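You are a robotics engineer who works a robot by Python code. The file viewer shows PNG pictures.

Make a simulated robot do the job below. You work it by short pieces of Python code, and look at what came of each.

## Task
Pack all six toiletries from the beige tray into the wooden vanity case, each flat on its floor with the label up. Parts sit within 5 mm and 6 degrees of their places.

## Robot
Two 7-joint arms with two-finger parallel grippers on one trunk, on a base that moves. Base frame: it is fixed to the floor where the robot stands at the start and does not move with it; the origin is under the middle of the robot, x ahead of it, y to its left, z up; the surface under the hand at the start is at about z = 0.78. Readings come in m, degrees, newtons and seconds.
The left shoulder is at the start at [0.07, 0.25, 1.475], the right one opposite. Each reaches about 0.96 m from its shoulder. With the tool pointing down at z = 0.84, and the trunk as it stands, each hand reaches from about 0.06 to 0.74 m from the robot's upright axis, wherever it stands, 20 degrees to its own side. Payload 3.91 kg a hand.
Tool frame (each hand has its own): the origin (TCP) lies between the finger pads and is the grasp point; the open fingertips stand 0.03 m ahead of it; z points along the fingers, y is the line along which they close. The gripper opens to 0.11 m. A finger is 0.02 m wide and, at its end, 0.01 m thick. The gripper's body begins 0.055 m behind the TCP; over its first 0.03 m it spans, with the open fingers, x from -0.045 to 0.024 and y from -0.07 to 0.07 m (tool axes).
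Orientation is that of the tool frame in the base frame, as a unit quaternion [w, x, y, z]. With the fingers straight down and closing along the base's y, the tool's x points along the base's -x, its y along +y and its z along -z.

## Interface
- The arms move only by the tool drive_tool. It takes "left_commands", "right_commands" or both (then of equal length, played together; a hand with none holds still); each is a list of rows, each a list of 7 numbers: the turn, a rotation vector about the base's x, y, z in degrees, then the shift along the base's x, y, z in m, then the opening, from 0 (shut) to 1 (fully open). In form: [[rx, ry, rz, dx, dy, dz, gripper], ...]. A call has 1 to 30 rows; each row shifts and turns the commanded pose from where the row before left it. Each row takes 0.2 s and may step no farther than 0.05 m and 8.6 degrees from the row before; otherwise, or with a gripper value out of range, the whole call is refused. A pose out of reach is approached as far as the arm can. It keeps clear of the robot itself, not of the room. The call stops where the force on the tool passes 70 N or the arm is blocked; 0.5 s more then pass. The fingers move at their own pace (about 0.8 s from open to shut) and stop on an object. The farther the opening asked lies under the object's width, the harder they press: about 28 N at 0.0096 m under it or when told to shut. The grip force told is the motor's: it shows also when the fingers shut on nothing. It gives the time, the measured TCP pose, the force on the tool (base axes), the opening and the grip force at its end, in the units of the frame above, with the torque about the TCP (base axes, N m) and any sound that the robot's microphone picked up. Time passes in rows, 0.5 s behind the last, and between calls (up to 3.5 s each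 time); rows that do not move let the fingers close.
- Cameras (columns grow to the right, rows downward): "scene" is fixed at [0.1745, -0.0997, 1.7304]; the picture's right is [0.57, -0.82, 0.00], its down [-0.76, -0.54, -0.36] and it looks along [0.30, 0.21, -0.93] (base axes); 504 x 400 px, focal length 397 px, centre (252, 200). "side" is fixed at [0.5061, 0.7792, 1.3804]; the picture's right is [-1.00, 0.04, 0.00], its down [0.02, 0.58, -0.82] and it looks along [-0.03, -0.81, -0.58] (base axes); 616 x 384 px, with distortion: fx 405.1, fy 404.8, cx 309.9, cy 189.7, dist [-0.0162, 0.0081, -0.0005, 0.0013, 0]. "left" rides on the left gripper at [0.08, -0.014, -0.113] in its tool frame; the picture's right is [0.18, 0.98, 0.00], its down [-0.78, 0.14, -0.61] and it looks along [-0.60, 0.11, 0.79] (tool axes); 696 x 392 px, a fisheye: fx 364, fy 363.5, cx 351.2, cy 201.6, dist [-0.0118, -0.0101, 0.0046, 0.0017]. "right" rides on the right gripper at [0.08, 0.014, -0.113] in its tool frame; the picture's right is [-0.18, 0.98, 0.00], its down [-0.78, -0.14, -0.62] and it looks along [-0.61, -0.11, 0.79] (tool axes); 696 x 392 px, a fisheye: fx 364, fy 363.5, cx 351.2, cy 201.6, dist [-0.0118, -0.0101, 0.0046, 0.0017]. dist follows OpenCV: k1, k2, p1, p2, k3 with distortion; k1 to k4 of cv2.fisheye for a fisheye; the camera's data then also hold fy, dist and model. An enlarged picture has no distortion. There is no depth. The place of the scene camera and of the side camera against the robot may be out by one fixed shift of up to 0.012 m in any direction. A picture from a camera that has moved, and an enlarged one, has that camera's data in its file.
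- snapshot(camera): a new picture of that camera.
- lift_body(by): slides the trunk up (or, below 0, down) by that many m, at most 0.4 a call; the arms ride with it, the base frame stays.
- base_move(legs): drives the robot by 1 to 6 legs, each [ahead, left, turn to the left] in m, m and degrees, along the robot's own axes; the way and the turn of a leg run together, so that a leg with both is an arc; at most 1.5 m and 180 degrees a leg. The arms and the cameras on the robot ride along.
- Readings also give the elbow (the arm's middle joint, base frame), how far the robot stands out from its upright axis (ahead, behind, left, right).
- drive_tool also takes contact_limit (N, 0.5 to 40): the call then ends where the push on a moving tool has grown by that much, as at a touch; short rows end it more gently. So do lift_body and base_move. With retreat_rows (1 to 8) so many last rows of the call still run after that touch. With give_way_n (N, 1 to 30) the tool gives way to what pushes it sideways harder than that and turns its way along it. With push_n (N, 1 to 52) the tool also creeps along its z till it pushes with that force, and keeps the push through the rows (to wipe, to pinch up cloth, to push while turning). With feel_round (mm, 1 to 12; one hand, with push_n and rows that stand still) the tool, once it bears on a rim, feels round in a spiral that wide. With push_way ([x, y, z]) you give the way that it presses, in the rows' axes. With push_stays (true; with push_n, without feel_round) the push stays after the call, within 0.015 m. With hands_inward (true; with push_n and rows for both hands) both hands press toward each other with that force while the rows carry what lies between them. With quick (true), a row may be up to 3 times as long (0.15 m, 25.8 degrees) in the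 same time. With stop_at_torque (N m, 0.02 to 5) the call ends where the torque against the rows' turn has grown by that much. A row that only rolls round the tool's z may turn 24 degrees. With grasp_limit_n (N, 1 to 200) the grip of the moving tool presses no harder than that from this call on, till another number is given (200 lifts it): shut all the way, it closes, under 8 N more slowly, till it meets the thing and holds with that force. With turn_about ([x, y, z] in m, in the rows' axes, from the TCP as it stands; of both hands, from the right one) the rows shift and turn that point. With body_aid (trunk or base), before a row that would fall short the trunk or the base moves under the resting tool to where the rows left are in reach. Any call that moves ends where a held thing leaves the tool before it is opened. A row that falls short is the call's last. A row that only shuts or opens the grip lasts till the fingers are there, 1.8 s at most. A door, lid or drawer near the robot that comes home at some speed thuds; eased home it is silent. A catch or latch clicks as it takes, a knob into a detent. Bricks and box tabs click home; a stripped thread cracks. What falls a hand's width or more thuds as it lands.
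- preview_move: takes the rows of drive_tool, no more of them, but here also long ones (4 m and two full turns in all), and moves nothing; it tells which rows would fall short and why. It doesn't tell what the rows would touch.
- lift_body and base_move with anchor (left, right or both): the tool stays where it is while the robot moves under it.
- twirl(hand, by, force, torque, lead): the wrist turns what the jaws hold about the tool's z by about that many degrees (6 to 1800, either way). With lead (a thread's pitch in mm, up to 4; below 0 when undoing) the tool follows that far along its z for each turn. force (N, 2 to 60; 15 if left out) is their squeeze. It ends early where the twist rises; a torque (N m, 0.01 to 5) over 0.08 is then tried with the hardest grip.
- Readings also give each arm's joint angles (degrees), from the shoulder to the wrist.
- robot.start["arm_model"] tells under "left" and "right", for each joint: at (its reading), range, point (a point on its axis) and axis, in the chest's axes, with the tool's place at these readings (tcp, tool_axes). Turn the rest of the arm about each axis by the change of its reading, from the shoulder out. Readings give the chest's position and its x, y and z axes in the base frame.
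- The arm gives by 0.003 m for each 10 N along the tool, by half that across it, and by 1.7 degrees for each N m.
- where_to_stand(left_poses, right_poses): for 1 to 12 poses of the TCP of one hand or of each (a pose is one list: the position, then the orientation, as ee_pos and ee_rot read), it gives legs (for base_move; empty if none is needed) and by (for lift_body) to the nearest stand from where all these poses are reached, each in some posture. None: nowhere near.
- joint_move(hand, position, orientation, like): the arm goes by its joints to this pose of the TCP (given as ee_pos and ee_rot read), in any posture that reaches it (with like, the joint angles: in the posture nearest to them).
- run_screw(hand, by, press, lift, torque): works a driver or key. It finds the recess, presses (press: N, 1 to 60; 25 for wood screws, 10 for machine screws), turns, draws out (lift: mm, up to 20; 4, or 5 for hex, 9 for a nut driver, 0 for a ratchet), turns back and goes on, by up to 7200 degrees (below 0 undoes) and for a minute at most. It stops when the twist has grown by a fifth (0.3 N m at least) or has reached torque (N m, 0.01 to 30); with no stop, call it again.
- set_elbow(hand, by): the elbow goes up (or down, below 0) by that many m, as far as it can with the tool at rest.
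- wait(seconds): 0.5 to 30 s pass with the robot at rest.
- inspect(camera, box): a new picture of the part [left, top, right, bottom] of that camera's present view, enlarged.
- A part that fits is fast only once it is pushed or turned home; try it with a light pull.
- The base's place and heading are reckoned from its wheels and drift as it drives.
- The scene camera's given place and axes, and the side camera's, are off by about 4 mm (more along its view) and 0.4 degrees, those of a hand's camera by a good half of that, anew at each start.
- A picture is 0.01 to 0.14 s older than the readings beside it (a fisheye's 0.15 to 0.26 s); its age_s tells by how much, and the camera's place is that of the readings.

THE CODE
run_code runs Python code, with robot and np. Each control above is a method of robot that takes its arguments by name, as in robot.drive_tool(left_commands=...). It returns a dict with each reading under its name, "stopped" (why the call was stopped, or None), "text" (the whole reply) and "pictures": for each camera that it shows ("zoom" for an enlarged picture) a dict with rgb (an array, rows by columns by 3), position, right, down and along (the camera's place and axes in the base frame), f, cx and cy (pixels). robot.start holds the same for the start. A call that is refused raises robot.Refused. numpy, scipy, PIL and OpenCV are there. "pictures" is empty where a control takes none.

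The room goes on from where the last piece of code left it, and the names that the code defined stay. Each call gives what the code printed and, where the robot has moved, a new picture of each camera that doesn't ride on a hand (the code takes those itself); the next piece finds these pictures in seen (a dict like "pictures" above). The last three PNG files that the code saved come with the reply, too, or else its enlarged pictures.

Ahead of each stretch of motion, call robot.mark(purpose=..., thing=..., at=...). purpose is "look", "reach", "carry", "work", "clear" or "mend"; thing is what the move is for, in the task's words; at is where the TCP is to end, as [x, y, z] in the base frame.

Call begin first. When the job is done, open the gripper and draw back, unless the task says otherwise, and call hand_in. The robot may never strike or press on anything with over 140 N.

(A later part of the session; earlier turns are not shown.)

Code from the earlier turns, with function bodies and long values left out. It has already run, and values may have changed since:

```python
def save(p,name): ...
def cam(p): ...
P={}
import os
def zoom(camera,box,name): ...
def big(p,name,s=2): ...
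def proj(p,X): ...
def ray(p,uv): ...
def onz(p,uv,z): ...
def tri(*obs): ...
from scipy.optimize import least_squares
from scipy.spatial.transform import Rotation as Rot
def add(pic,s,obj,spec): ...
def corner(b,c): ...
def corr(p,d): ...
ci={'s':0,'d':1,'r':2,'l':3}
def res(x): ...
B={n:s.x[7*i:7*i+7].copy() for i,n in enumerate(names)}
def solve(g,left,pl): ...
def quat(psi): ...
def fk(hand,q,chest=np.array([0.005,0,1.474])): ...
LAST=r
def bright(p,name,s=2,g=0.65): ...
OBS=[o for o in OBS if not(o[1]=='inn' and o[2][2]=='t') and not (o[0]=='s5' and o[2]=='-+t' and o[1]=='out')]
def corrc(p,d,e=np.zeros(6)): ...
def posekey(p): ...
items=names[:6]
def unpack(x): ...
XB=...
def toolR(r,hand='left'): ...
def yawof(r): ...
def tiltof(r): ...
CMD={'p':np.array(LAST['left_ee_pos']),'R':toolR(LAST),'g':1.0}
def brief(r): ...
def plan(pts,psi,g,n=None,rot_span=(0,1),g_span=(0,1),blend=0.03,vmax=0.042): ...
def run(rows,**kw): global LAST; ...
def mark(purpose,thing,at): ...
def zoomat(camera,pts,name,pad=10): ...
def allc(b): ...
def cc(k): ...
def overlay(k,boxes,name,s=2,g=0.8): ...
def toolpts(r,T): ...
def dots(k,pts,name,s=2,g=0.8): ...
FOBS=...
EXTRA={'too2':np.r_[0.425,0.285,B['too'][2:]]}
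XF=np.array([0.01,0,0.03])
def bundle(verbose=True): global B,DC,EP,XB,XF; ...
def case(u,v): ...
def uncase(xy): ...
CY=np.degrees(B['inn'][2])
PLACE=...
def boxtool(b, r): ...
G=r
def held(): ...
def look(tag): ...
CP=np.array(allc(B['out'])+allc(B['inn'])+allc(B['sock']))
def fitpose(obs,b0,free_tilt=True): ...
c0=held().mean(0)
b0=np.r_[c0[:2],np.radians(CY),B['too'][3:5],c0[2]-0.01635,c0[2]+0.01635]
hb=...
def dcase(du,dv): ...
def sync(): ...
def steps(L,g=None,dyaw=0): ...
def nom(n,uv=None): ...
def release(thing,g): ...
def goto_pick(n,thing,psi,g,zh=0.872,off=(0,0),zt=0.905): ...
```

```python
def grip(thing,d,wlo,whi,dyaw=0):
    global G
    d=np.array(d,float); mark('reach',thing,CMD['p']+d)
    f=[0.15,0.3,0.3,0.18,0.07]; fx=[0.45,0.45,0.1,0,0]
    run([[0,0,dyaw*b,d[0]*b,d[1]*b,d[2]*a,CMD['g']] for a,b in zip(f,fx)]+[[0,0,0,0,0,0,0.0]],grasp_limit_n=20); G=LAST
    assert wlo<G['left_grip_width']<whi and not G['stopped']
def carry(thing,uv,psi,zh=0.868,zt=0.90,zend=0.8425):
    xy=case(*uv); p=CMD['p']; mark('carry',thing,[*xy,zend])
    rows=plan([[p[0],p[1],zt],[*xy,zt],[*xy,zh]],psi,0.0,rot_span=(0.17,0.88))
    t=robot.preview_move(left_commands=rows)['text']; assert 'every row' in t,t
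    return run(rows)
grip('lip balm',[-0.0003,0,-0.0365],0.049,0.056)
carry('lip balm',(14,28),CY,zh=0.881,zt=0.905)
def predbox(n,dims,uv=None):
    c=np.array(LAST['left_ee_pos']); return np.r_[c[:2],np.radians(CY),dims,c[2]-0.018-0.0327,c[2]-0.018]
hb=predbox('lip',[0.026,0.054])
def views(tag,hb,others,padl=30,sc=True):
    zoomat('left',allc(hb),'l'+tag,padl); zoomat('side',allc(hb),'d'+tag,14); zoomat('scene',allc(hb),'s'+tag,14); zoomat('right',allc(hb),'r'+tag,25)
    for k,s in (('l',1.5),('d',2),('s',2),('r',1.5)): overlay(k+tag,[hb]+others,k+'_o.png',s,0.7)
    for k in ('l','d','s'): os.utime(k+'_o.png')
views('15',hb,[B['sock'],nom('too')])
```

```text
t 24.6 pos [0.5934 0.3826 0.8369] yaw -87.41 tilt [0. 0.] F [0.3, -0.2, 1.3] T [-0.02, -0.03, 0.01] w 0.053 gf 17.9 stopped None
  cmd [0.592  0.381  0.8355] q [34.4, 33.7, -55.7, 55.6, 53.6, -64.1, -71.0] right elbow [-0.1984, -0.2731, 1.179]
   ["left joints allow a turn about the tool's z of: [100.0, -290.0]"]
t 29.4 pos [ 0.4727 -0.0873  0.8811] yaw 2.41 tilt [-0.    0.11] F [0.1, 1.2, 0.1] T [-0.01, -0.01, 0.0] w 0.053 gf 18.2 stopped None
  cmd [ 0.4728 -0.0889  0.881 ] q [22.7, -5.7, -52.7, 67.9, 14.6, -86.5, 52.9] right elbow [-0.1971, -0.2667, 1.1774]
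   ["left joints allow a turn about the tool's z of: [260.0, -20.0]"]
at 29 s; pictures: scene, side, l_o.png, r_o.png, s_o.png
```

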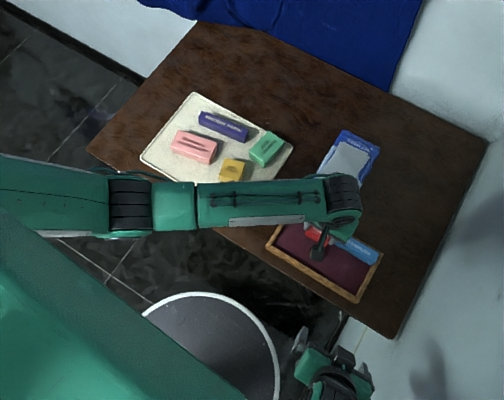

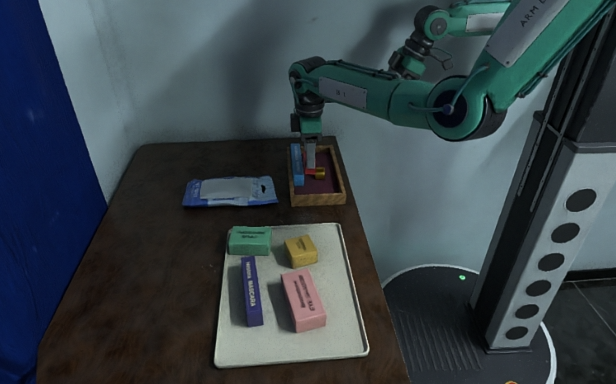

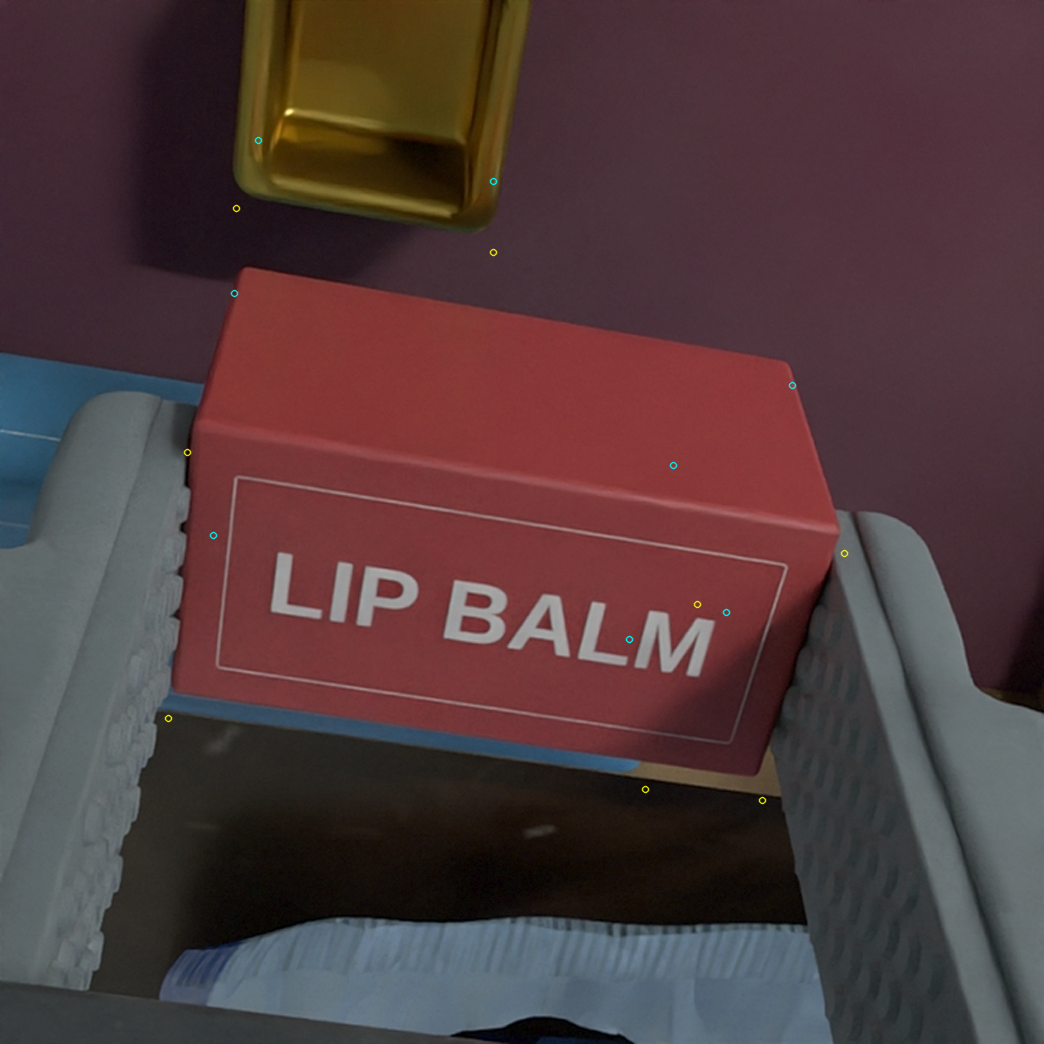

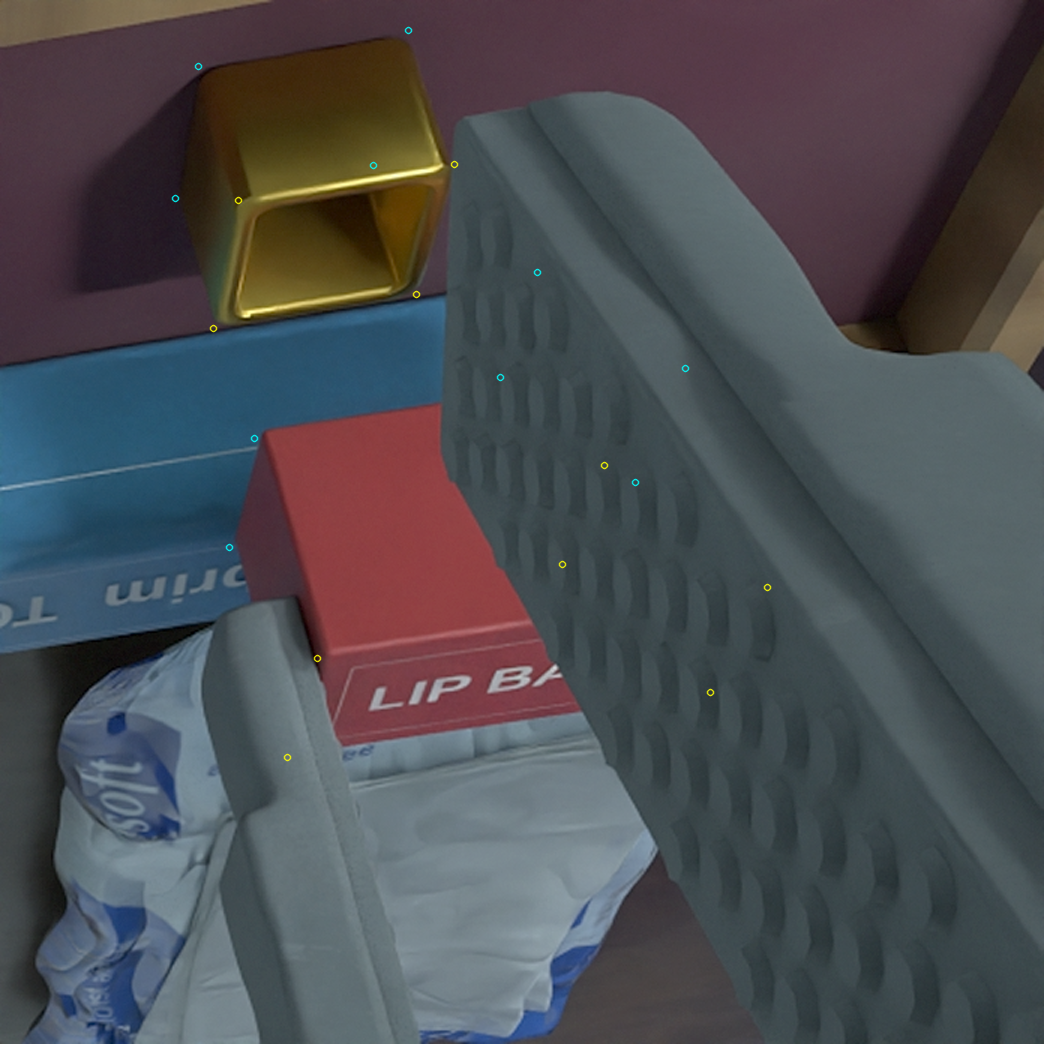

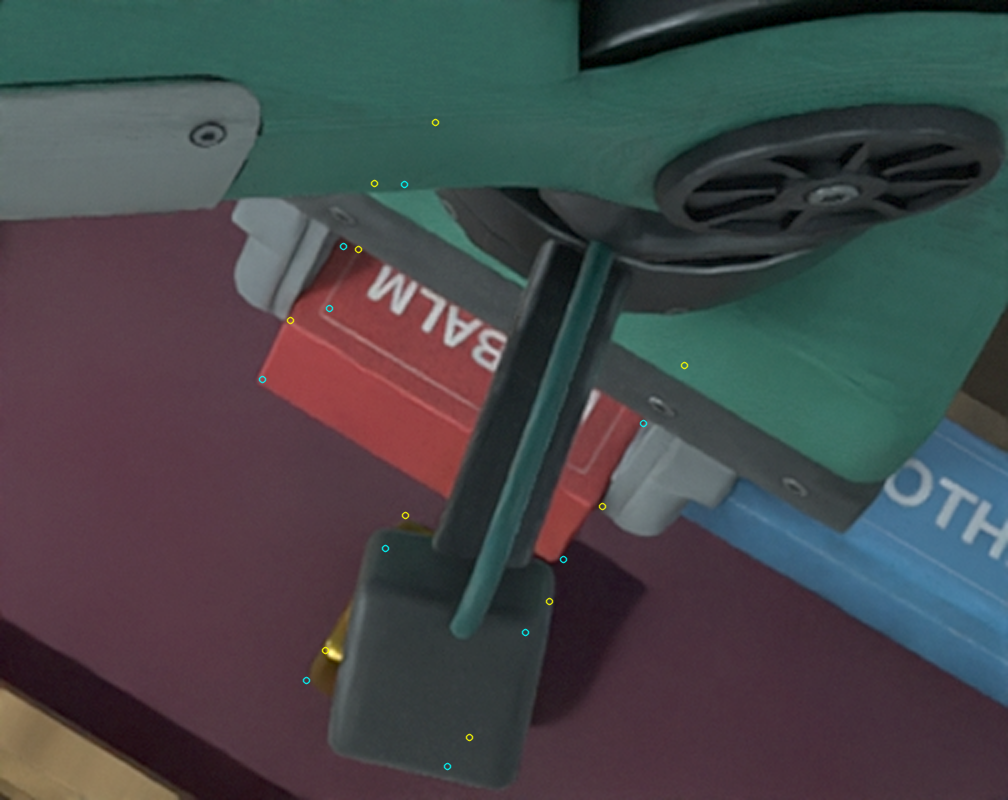

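```python
overlay('d15',[hb,B['sock'],nom('too')],'a.png',2,0.7)
zoom('left',[200,0,560,200],'l16'); overlay('l16',[B['sock'],B['inn'],B['out']],'b.png',1.5,0.7)
os.utime('a.png');os.utime('b.png')
```

```text
at 29 s; pictures: l16.png, a.png, b.png
```

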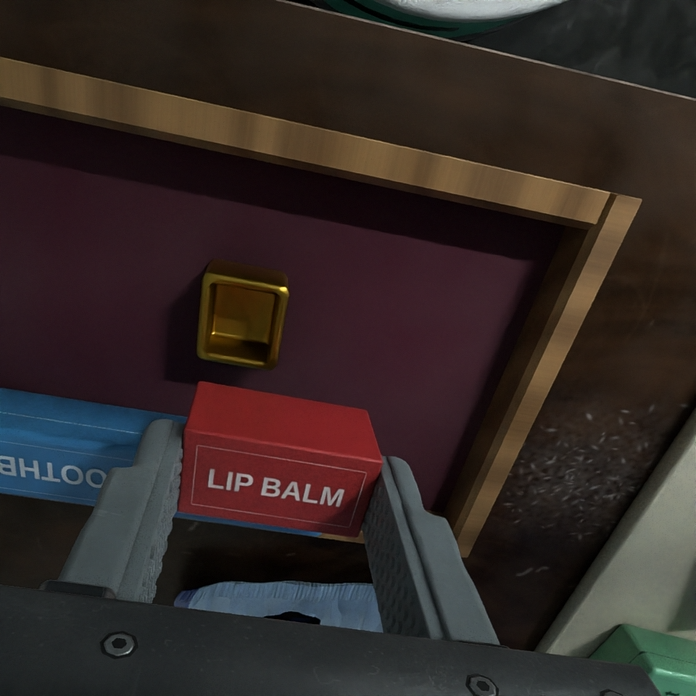

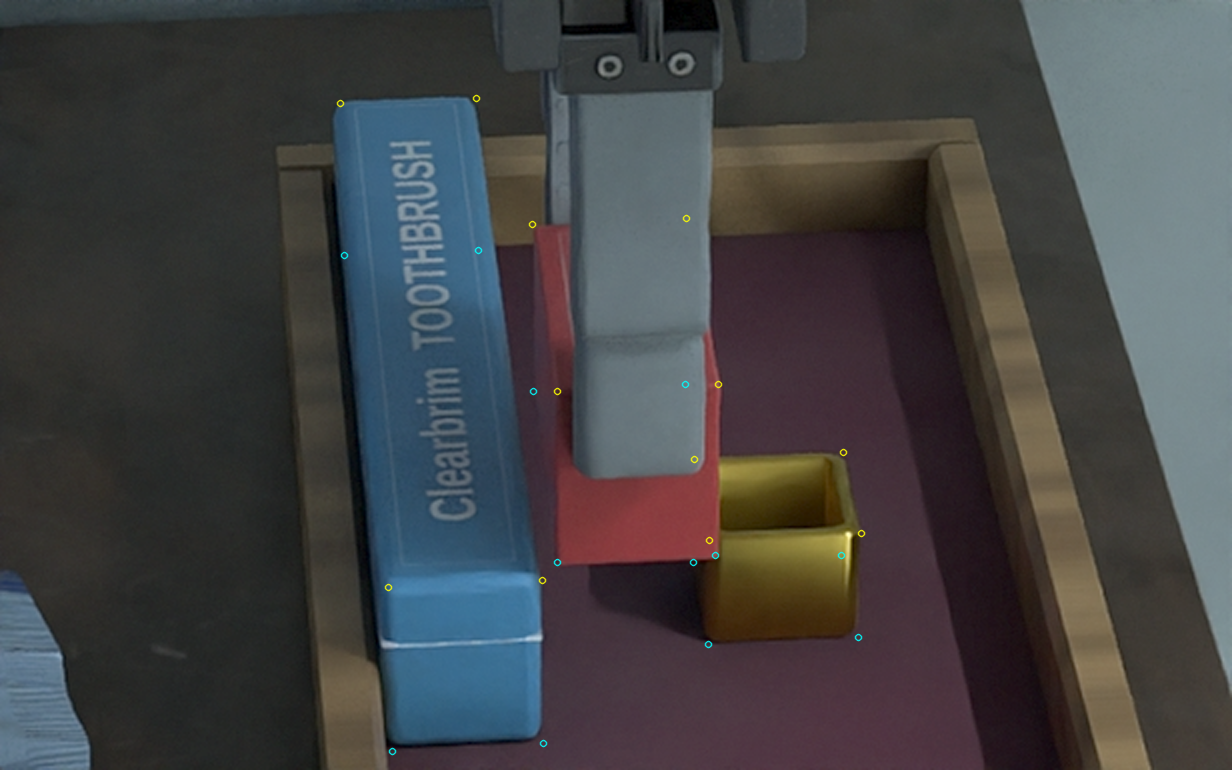

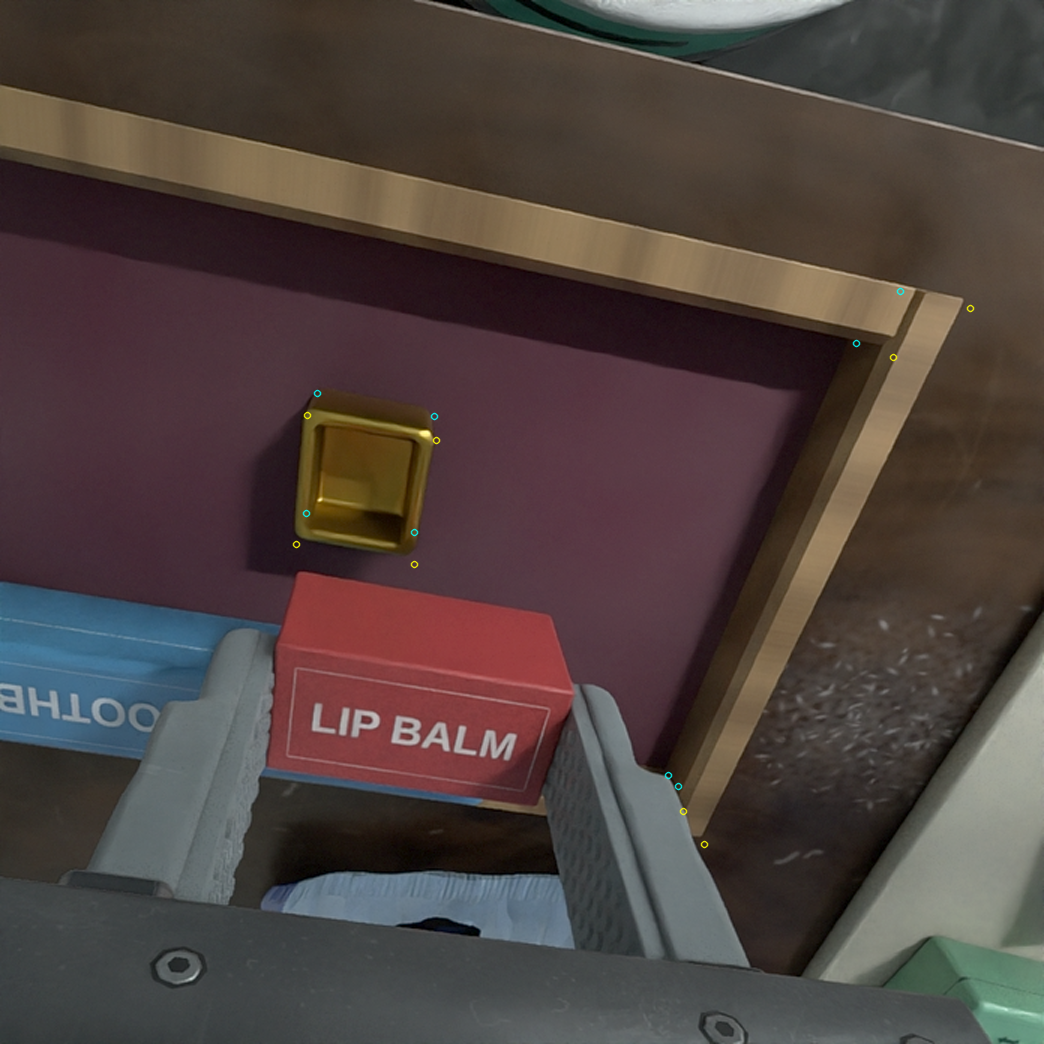

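```python
add('l16',1.5,'out',{'-+t':(964,298),'++t':(701,836)}); add('l16',1.5,'inn',{'++b':(669,767)})
add('l16',1.5,'sock',{'--t':(304,408),'-+t':(437,432),'++t':(413,557),'+-t':(293,536)})
add('l15',1.5,'lipH',{'--b':(243,265),'-+b':(789,362),'--t':(194,421),'-+t':(839,527),'++t':(757,777),'+-t':(172,692)})
add('d15',2,'lipH',{'+-t':(535,226),'++b':(559,565),'-+b':(719,559),'-+t':(721,385)})
add('s15',2,'lipH',{'-+b':(256,379),'--b':(554,562),'-+t':(287,319)})
add('r15',1.5,'lipH',{'--b':(262,431),'+-b':(237,541),'--t':(328,651)})
add('r15',1.5,'sock',{'--b':(200,70),'-+b':(408,33),'--t':(238,203),'-+t':(452,166),'+-t':(215,329),'++t':(418,295)})
add('l14',1.5,'lip',{'-+b':(229,285),'++b':(797,388),'-+t':(189,416),'++t':(837,527),'+-t':(761,799),'--t':(161,704)})
add('l14',1.5,'mas',{'-+b':(198,751),'++b':(447,762),'-+t':(160,923),'++t':(441,934)})
add('l12',1.5,'inn',{'--b':(186,852)}); add('l12',1.5,'sock',{'-+t':(236,402),'++t':(366,428),'+-t':(360,559),'--t':(240,536)})
EXTRA['lipH']=hb.copy()
src_sig={'p':.0009,'r':.12}
def bundle(verbose=True):
    global B,DC,EP,XB,XF
    pics=sorted(set(o[0] for o in OBS)|set(o[0] for o in FOBS)); byp={k:[o for o in OBS if o[0]==k] for k in pics}
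    pk=sorted(set(posekey(P[k]) for k in pics if k[0] in 'lr')); ex=list(EXTRA); ne=7*len(ex)
    def objs(x):
        Bx=unpack(x)
        for i,n in enumerate(ex): Bx[n]=x[84+7*i:91+7*i]
        return Bx
    def cams(x):
        Dd=x[57:81].reshape(4,6);E=x[84+ne:].reshape(-1,6)
        return {k:corrc(P[k],Dd[ci[k[0]]],E[pk.index(posekey(P[k]))] if k[0] in 'lr' else np.zeros(6)) for k in pics},Dd,E
    SG={k:np.array([max(1.2,P[k]['f']*0.0003/np.linalg.norm(corner({**B,**EXTRA}[o[1]],o[2])-P[k]['position'])) for o in byp[k]])[:,None] for k in pics if byp[k]}
    FR=[(np.array(o[1]['left_ee_pos']),toolR(o[1]).as_matrix(),o[1]['left_grip_width']) for o in FOBS]
    def res(x):
        Bx=objs(x);Q,Dd,E=cams(x);r=[]
        for k in SG:
            r+=list(((proj(Q[k],[corner(Bx[o[1]],o[2]) for o in byp[k]])-np.array([o[3] for o in byp[k]]))/SG[k]).ravel())
        f=x[81:84]; e=E[pk.index(posekey(P['l4']))]; c=P['l4']['position']
        for (k,_,sy,uv),(pp,RR,w) in zip(FOBS,FR):
            X=pp+RR@np.array([f[0],sy*(w/2+f[1]),f[2]]); X=X+e[:3]+np.cross(e[3:],X-c)
            r+=list((proj(Q[k],X)[0]-uv)/2)
        r+=list((f-[0.0095,0,0.03])/0.001)
        r+=list(Dd[:2,:3].ravel()/.009)+list(Dd[2:,:3].ravel()/.002)+list(Dd[:2,3:].ravel()/np.radians(.35))+list(Dd[2:,3:].ravel()/np.radians(.2))
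        r+=list(E[:,:3].ravel()/src_sig['p'])+list(E[:,3:].ravel()/np.radians(src_sig['r']))
        for n in items[1:]: r+=[(Bx[n][5]-Bx['lip'][5])/.0002]
        r+=list((Bx['too2'][3:]-Bx['too'][3:])/.0002)
        r+=[(Bx['lipH'][3]-.026)/.0002,(Bx['lipH'][4]-.054)/.0002,(Bx['lipH'][6]-Bx['lipH'][5]-.033)/.0002]
        r+=[(Bx['inn'][4]-.224)/.0002,(Bx['out'][4]-.244)/.0002]
        return np.array(r)
    x=np.r_[XB,XF,np.concatenate([EXTRA[n] for n in ex]),np.zeros(6*len(pk))]
    s=least_squares(res,x,loss='soft_l1',x_scale=0.001,max_nfev=25)
    XB=s.x[:81].copy();XF=s.x[81:84].copy();B=objs(s.x);Q,DC,E=cams(s.x);EP=dict(zip(pk,E))
    for n in ex: EXTRA[n]=B[n]
    if verbose:
        for n in B: b=B[n]; print(n,b[:2],'yaw %.2f'%np.degrees(b[2]),'size',np.round(b[3:5]*1000,1),'z',b[5:],'h %.1f'%((b[6]-b[5])*1000))
        print('socket uv',XB[52:54]*1000,'finger',XF*1000); print(np.c_[DC[:,:3]*1000,np.degrees(DC[:,3:])]); print(np.c_[np.array(pk),E[:,:3]*1000,np.degrees(E[:,3:])])
        for o in OBS:
            e=proj(Q[o[0]],corner(B[o[1]],o[2]))[0]-o[3]
            if np.hypot(*e)>3.5: print(o[:3],e)
bundle(); CY=np.degrees(B['inn'][2]); CP=np.array(allc(B['out'])+allc(B['inn'])+allc(B['sock']))
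print(uncase(B['lipH']), B['lipH'][5]-B['inn'][5])
```

```text
lip [0.5922 0.3811] yaw 2.57 size [54.  26.1] z [0.784  0.8168] h 32.8
mas [0.5929 0.2781] yaw 9.63 size [ 26.1 137.9] z [0.7838 0.8167] h 32.9
eye [0.5004 0.3036] yaw 14.39 size [ 52.9 108.4] z [0.784  0.8168] h 32.8
too [0.4401 0.2282] yaw 3.24 size [ 25.3 164.5] z [0.7839 0.8165] h 32.6
pow [0.5009 0.1813] yaw 18.39 size [52.9 53.3] z [0.784  0.8164] h 32.4
soap [0.6047 0.1461] yaw -4.72 size [81.  53.5] z [0.7841 0.8159] h 31.9
out [ 0.4604 -0.1179] yaw 2.70 size [132.4 244. ] z [0.7811 0.8098] h 28.7
inn [ 0.4604 -0.1179] yaw 2.70 size [112.1 224. ] z [0.7924 0.8098] h 17.4
seam [ 0.4604 -0.1179] yaw 2.70 size [132.4 224. ] z [0.7918 0.8098] h 18.0
sock [ 0.4458 -0.1047] yaw 2.70 size [26. 26.] z [0.7924 0.8135] h 21.1
too2 [0.4267 0.2852] yaw 4.13 size [ 25.3 164.5] z [0.7839 0.8166] h 32.7
lipH [ 0.4724 -0.0871] yaw 2.13 size [26.2 53.6] z [0.8293 0.8623] h 33.0
socket uv [-13.9363  13.8986] finger [ 9.1186  0.6598 28.8031]
[[ 3.5494  2.3046  6.5895 -0.3081  0.2351 -0.2255]
 [-1.1792  5.0872  0.5774  0.1867  0.0297 -0.1543]
 [-0.603  -0.7767  2.4359  0.2834  0.0055 -0.0082]
 [ 1.0983 -0.0988  0.3178  0.0779  0.143   0.1262]]
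[[ 0.1319 -0.2211  1.0417  0.2535  0.5373 -0.7501 -0.0447  0.0387  0.0621]
 [ 0.1329 -0.2222  1.0407 -0.5632 -0.1674  0.1592  0.0282  0.0352 -0.0574]
 [ 0.3925 -0.1062  0.9942  0.5453  0.3646  1.2198  0.0035 -0.0759 -0.058 ]
 [ 0.4041 -0.1117  1.1514  0.493  -0.4915 -0.0462  0.0179 -0.0136 -0.0017]
 [ 0.4199  0.3068  0.9845 -0.1883  0.1733 -0.6996  0.0932 -0.0263  0.0061]
 [ 0.481  -0.0621  0.9819 -0.4185 -0.4261 -0.3312  0.0131  0.0048  0.0229]
 [ 0.5419  0.3379  1.1801 -0.4548  0.0347  0.324   0.0361 -0.0012 -0.0003]
 [ 0.5733  0.4602  0.9849  0.2879 -0.0154  0.4421 -0.0105  0.0097  0.009 ]]
('r3', 'too', '--t') [3.9281 1.8662]
('l1', 'soap', '-+t') [-6.6481 -2.4022]
('l6', 'lip', '--t') [-3.9782  0.8393]
('s8', 'too2', '-+b') [ 3.7014 -0.4067]
[13.4666 30.2234] 0.03690526863774646
at 29 s; pictures: none, as the robot has not moved
```

```python
mark('carry','lip balm',CMD['p']+np.r_[dcase(0.8,-2.4),-0.037])
r=run(steps([(0.5,-1.4,-4.5),(0.3,-1.0,-4.8)]+[(0,0,-4.8)]*5+[(0,0,-2.5),(0,0,-1.5),(0,0,-1.2)],dyaw=0.45),contact_limit=4)
hb=nom('lip'); zoomat('left',allc(hb),'l17',50); zoomat('side',allc(hb),'d17',14)
overlay('l17',[hb,B['sock'],nom('too')],'a.png',1.5,0.7); overlay('d17',[hb,B['sock'],nom('too')],'b.png',2,0.7)
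```

```text
t 32.2 pos [ 0.4757 -0.0896  0.8449] yaw 2.75 tilt [-0.11 -0.  ] F [0.1, 0.0, -0.2] T [0.03, 0.02, 0.0] w 0.053 gf 18.2 stopped stopped in row 10 (left hand): the force on the tool changed by as much as was asked; the commanded pose now lies on the row's line, as far along as the tool got
  cmd [ 0.4737 -0.0913  0.8425] q [23.4, -7.3, -53.6, 59.8, 14.7, -80.1, 52.8] right elbow [-0.1971, -0.2667, 1.1774]
   ["left joints allow a turn about the tool's z of: [250.0, -10.0]", "stopped in row 10 (left hand): the force on the tool changed by as much as was asked; the commanded pose now lies on the row's line, as far along as the tool got"]
at 32 s; pictures: scene, side, d17.png, a.png, b.png
```

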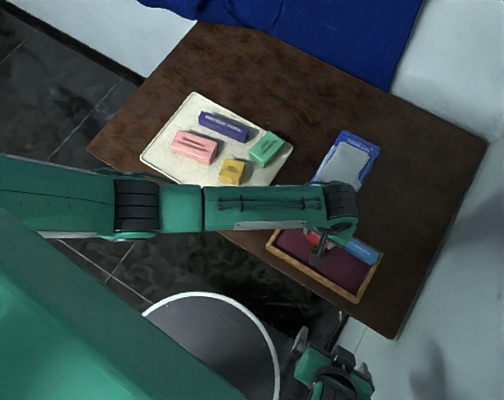

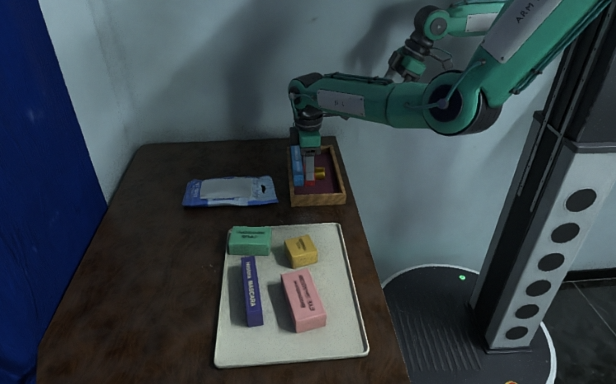

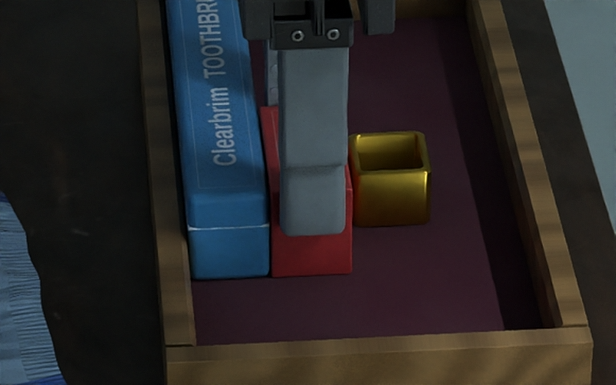

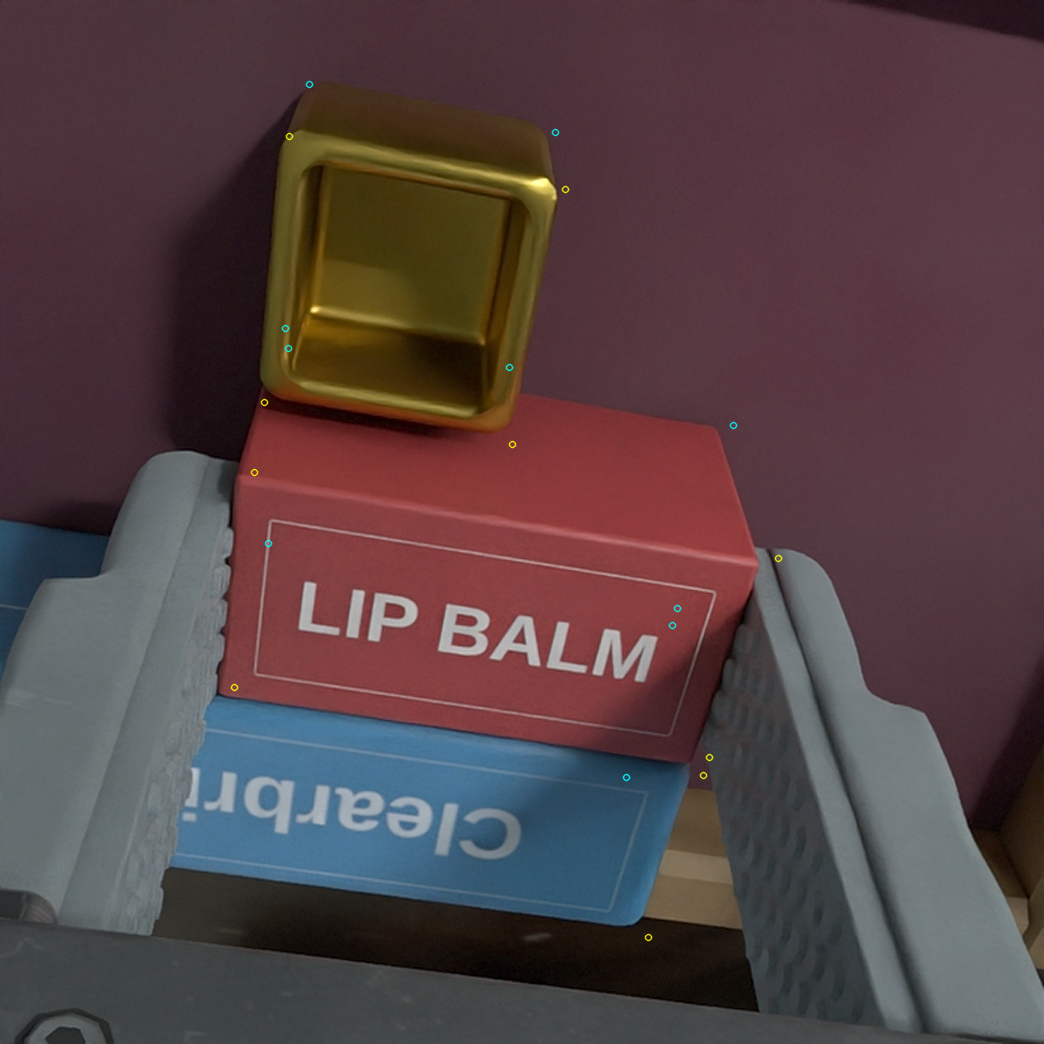

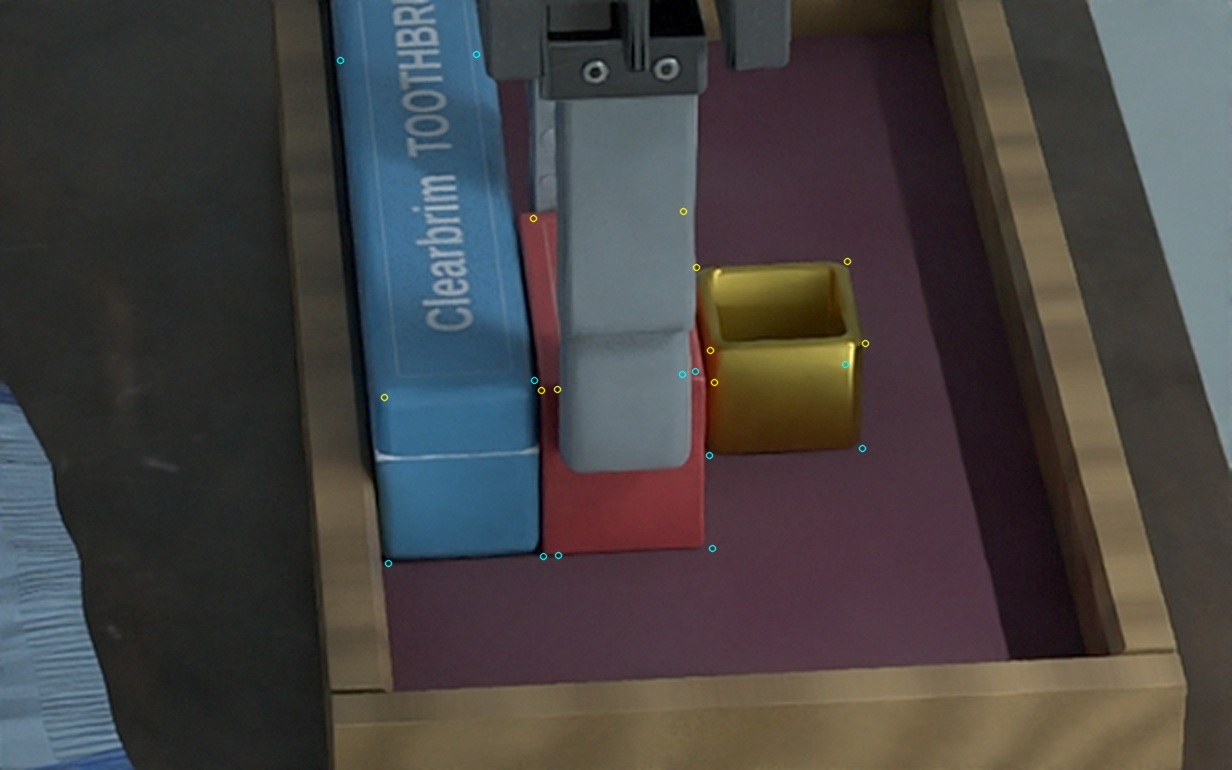

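```python
mark('carry','lip balm',CMD['p']+np.r_[dcase(-1.2,1.3),0])
r=run(steps([(-1.2,1.3,0.1)]))
zoomat('left',allc(hb),'l17',50); zoomat('side',allc(hb),'d17',14)
overlay('l17',[hb,B['sock'],nom('too')],'a.png',1.5,0.7); overlay('d17',[hb,B['sock'],nom('too')],'b.png',2,0.7)
```

```text
t 32.6 pos [ 0.4738 -0.089   0.8451] yaw 2.75 tilt [-0.11 -0.  ] F [0.5, 0.4, 0.3] T [0.03, 0.02, -0.01] w 0.053 gf 18.1 stopped None
  cmd [ 0.4744 -0.0884  0.845 ] q [23.2, -7.0, -53.6, 60.3, 14.7, -80.2, 52.8] right elbow [-0.1971, -0.2667, 1.1774]
   ["left joints allow a turn about the tool's z of: [250.0, -10.0]"]
at 33 s; pictures: scene, side, d17.png, a.png, b.png
```

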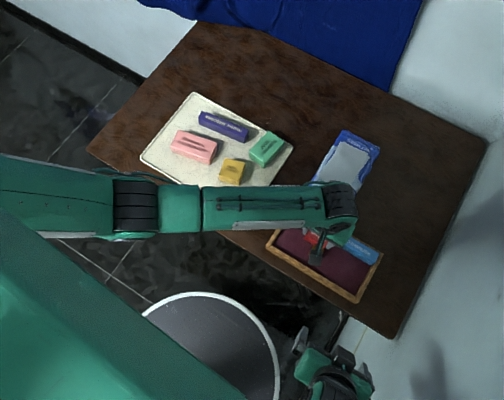

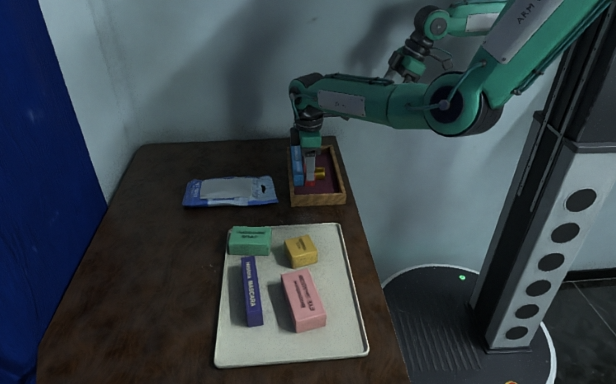

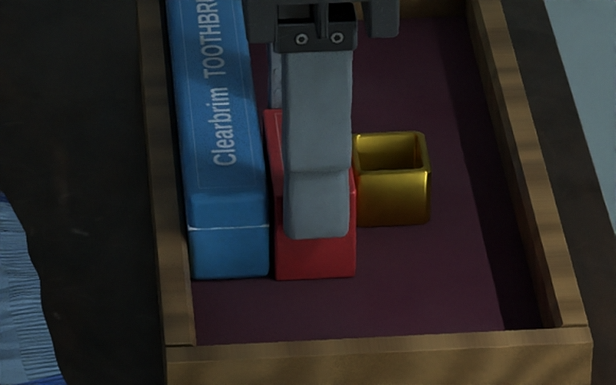

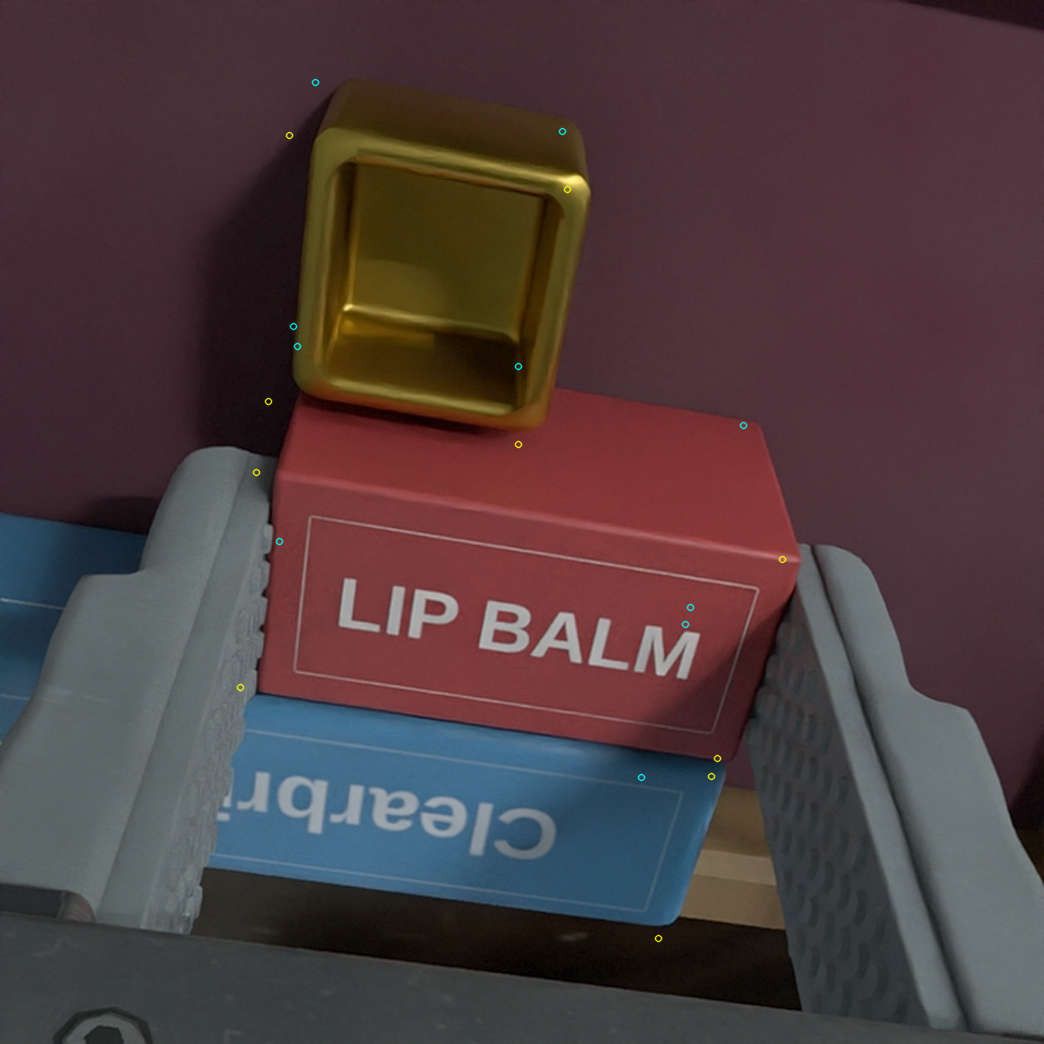

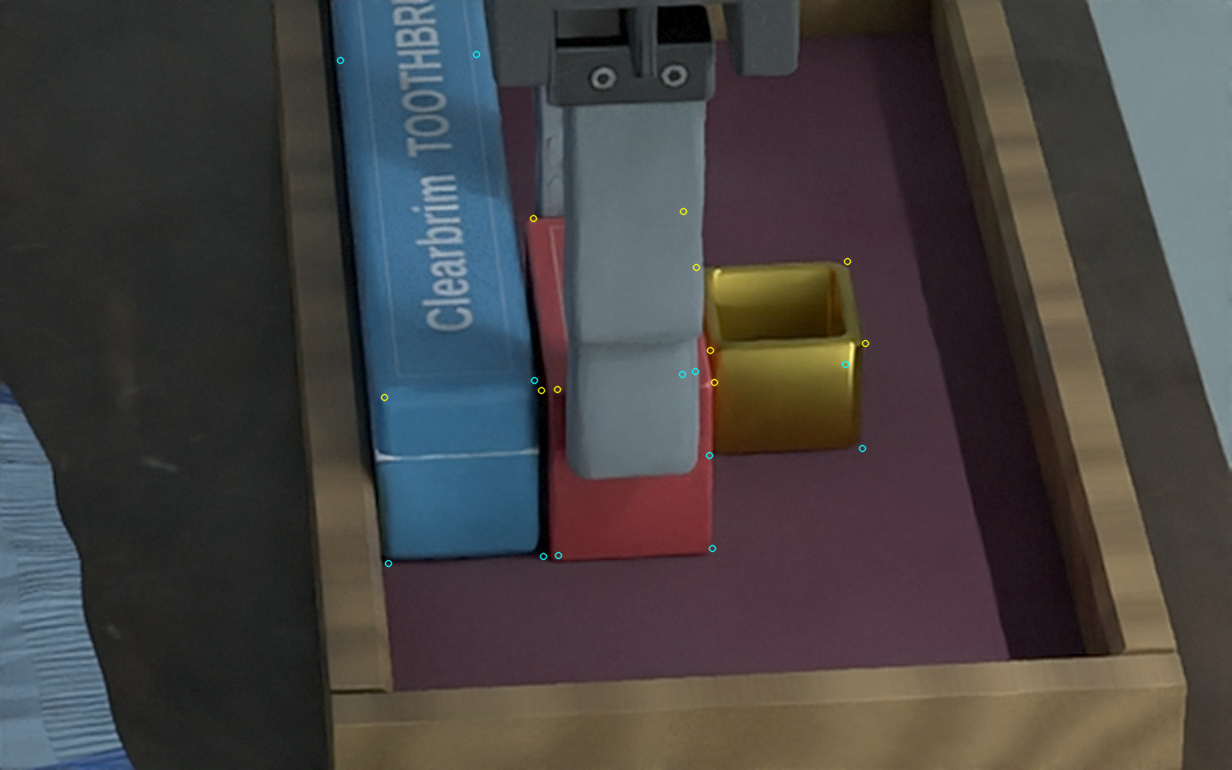

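```python
def release(thing,g):
    mark('clear',thing,CMD['p']+[0,0,0.05]); return run([[0,0,0,0,0,0,g]])
def goto_pick(n,thing,psi,g,zh=0.872,off=(0,0),zt=0.905):
    b=B[n]; p=CMD['p']; xy=b[:2]+np.array(off)
    mark('reach',thing,[*xy,0.835])
    rows=plan([[p[0],p[1],zt],[*xy,zt],[*xy,zh]],psi,g,rot_span=(0.2,0.92),g_span=(0.3,0.7))
    t=robot.preview_move(left_commands=rows)['text']; assert 'every row' in t,t
    return run(rows)
release('lip balm',0.61)
goto_pick('pow','face powder',np.degrees(B['pow'][2])-90,0.67)
```

```text
t 33.2 pos [ 0.474  -0.0882  0.8457] yaw 2.75 tilt [-0.12  0.11] F [0.5, -0.1, 0.3] T [0.01, 0.0, 0.02] w 0.0674 gf 0.0 stopped None
  cmd [ 0.4744 -0.0884  0.845 ] q [23.2, -7.0, -53.6, 60.3, 14.7, -80.4, 52.8] right elbow [-0.1971, -0.2667, 1.1774]
   ["left joints allow a turn about the tool's z of: [250.0, -10.0]"]
t 37.4 pos [0.5    0.1829 0.8704] yaw -71.36 tilt [ 0.09 -0.07] F [-0.1, -0.4, -1.0] T [0.01, -0.04, -0.01] w 0.0732 gf 0.0 stopped None
  cmd [0.5009 0.1813 0.872 ] q [27.9, 29.6, -61.5, 84.0, 39.6, -76.0, -24.4] right elbow [-0.1983, -0.2678, 1.1785]
   ["left joints allow a turn about the tool's z of: [170.0, -240.0]"]
at 37 s; pictures: scene, side
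```

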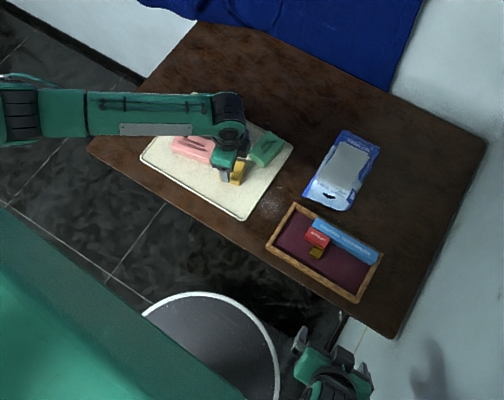

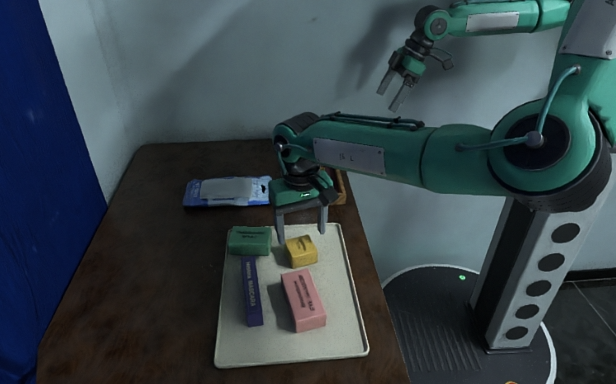

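```python
zoomat('left',allc(B['pow']),'l18',25); zoomat('scene',CP,'s18',4)
print(P['l18']['position']-toolpts(LAST,[0.08,-0.014,-0.113]))
overlay('l18',[B['pow']],'a.png',1.5,0.8); overlay('s18',[nom('too'),nom('lip'),B['out']],'b.png',2,0.7)
```

```text
[-0.002  -0.0009  0.0002]
at 37 s; pictures: s18.png, a.png, b.png
```

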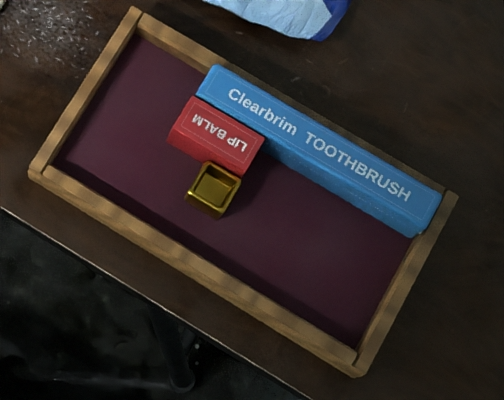

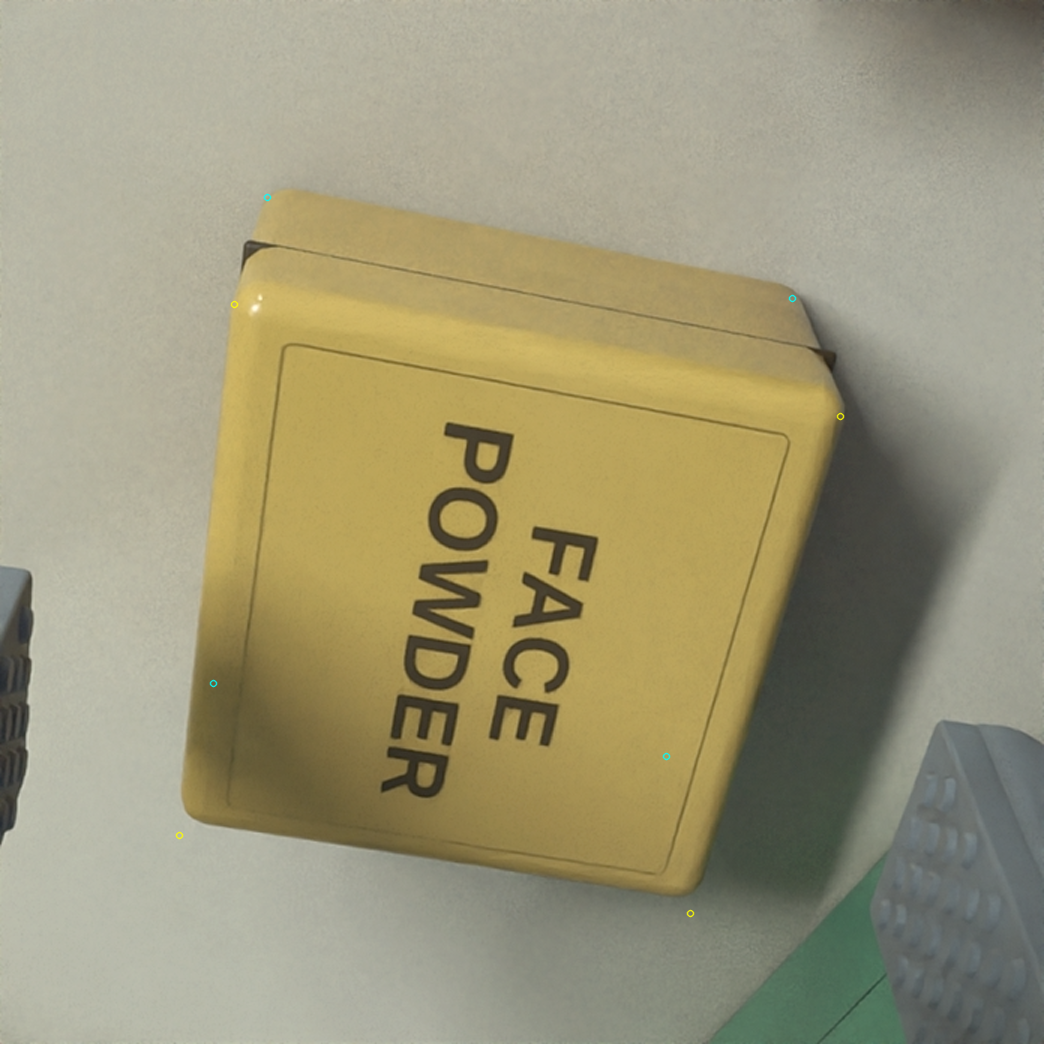

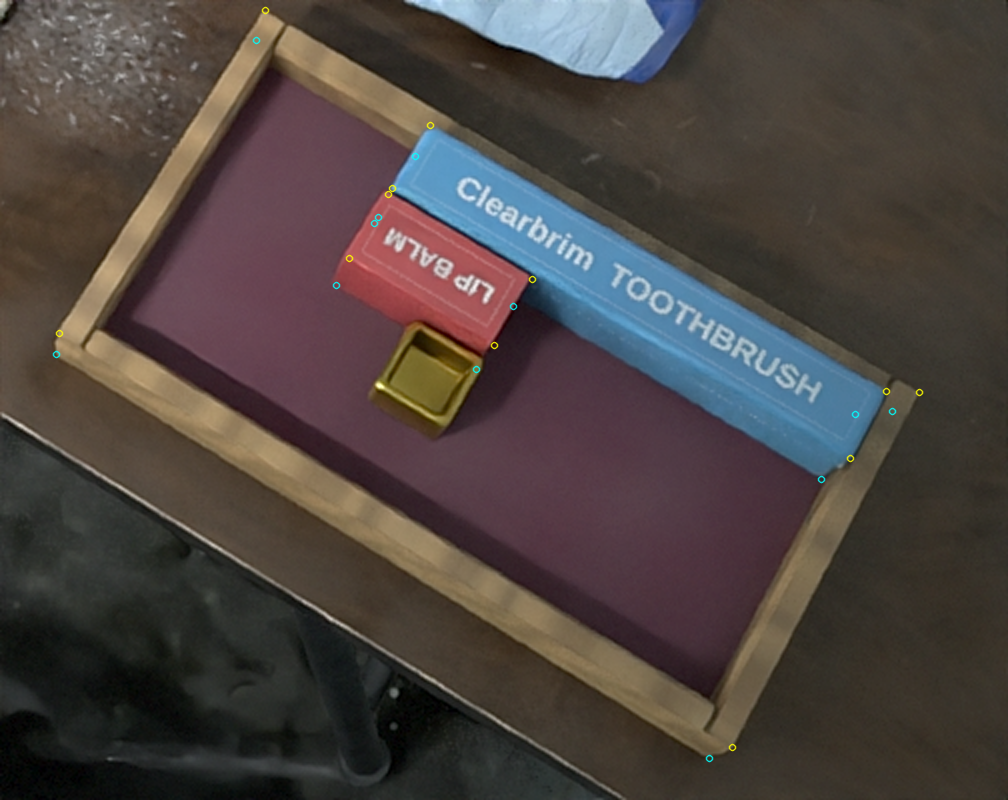

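```python
grip('face powder',[0,0,-0.0365],0.049,0.056)
carry('face powder',(27,84),CY-90,zh=0.881,zt=0.903)
```

```text
t 39.6 pos [0.5002 0.181  0.8359] yaw -71.36 tilt [-0.16 -0.03] F [0.4, 1.2, 0.9] T [0.02, 0.02, 0.01] w 0.0539 gf 18.2 stopped None
  cmd [0.5009 0.1813 0.8355] q [27.2, 27.1, -62.2, 77.6, 38.8, -71.8, -26.4] right elbow [-0.1983, -0.2678, 1.1785]
   ["left joints allow a turn about the tool's z of: [160.0, -240.0]"]
t 42.6 pos [ 0.4811 -0.0337  0.8802] yaw -86.84 tilt [ 0.17 -0.16] F [0.6, -0.1, -0.4] T [-0.03, -0.01, 0.02] w 0.0539 gf 18.5 stopped None
  cmd [ 0.4834 -0.0327  0.881 ] q [33.3, 6.9, -71.1, 73.4, 33.8, -80.7, -25.7] right elbow [-0.1983, -0.2678, 1.1785]
   ["left joints allow a turn about the tool's z of: [170.0, -150.0]"]
at 43 s; pictures: scene, side
```

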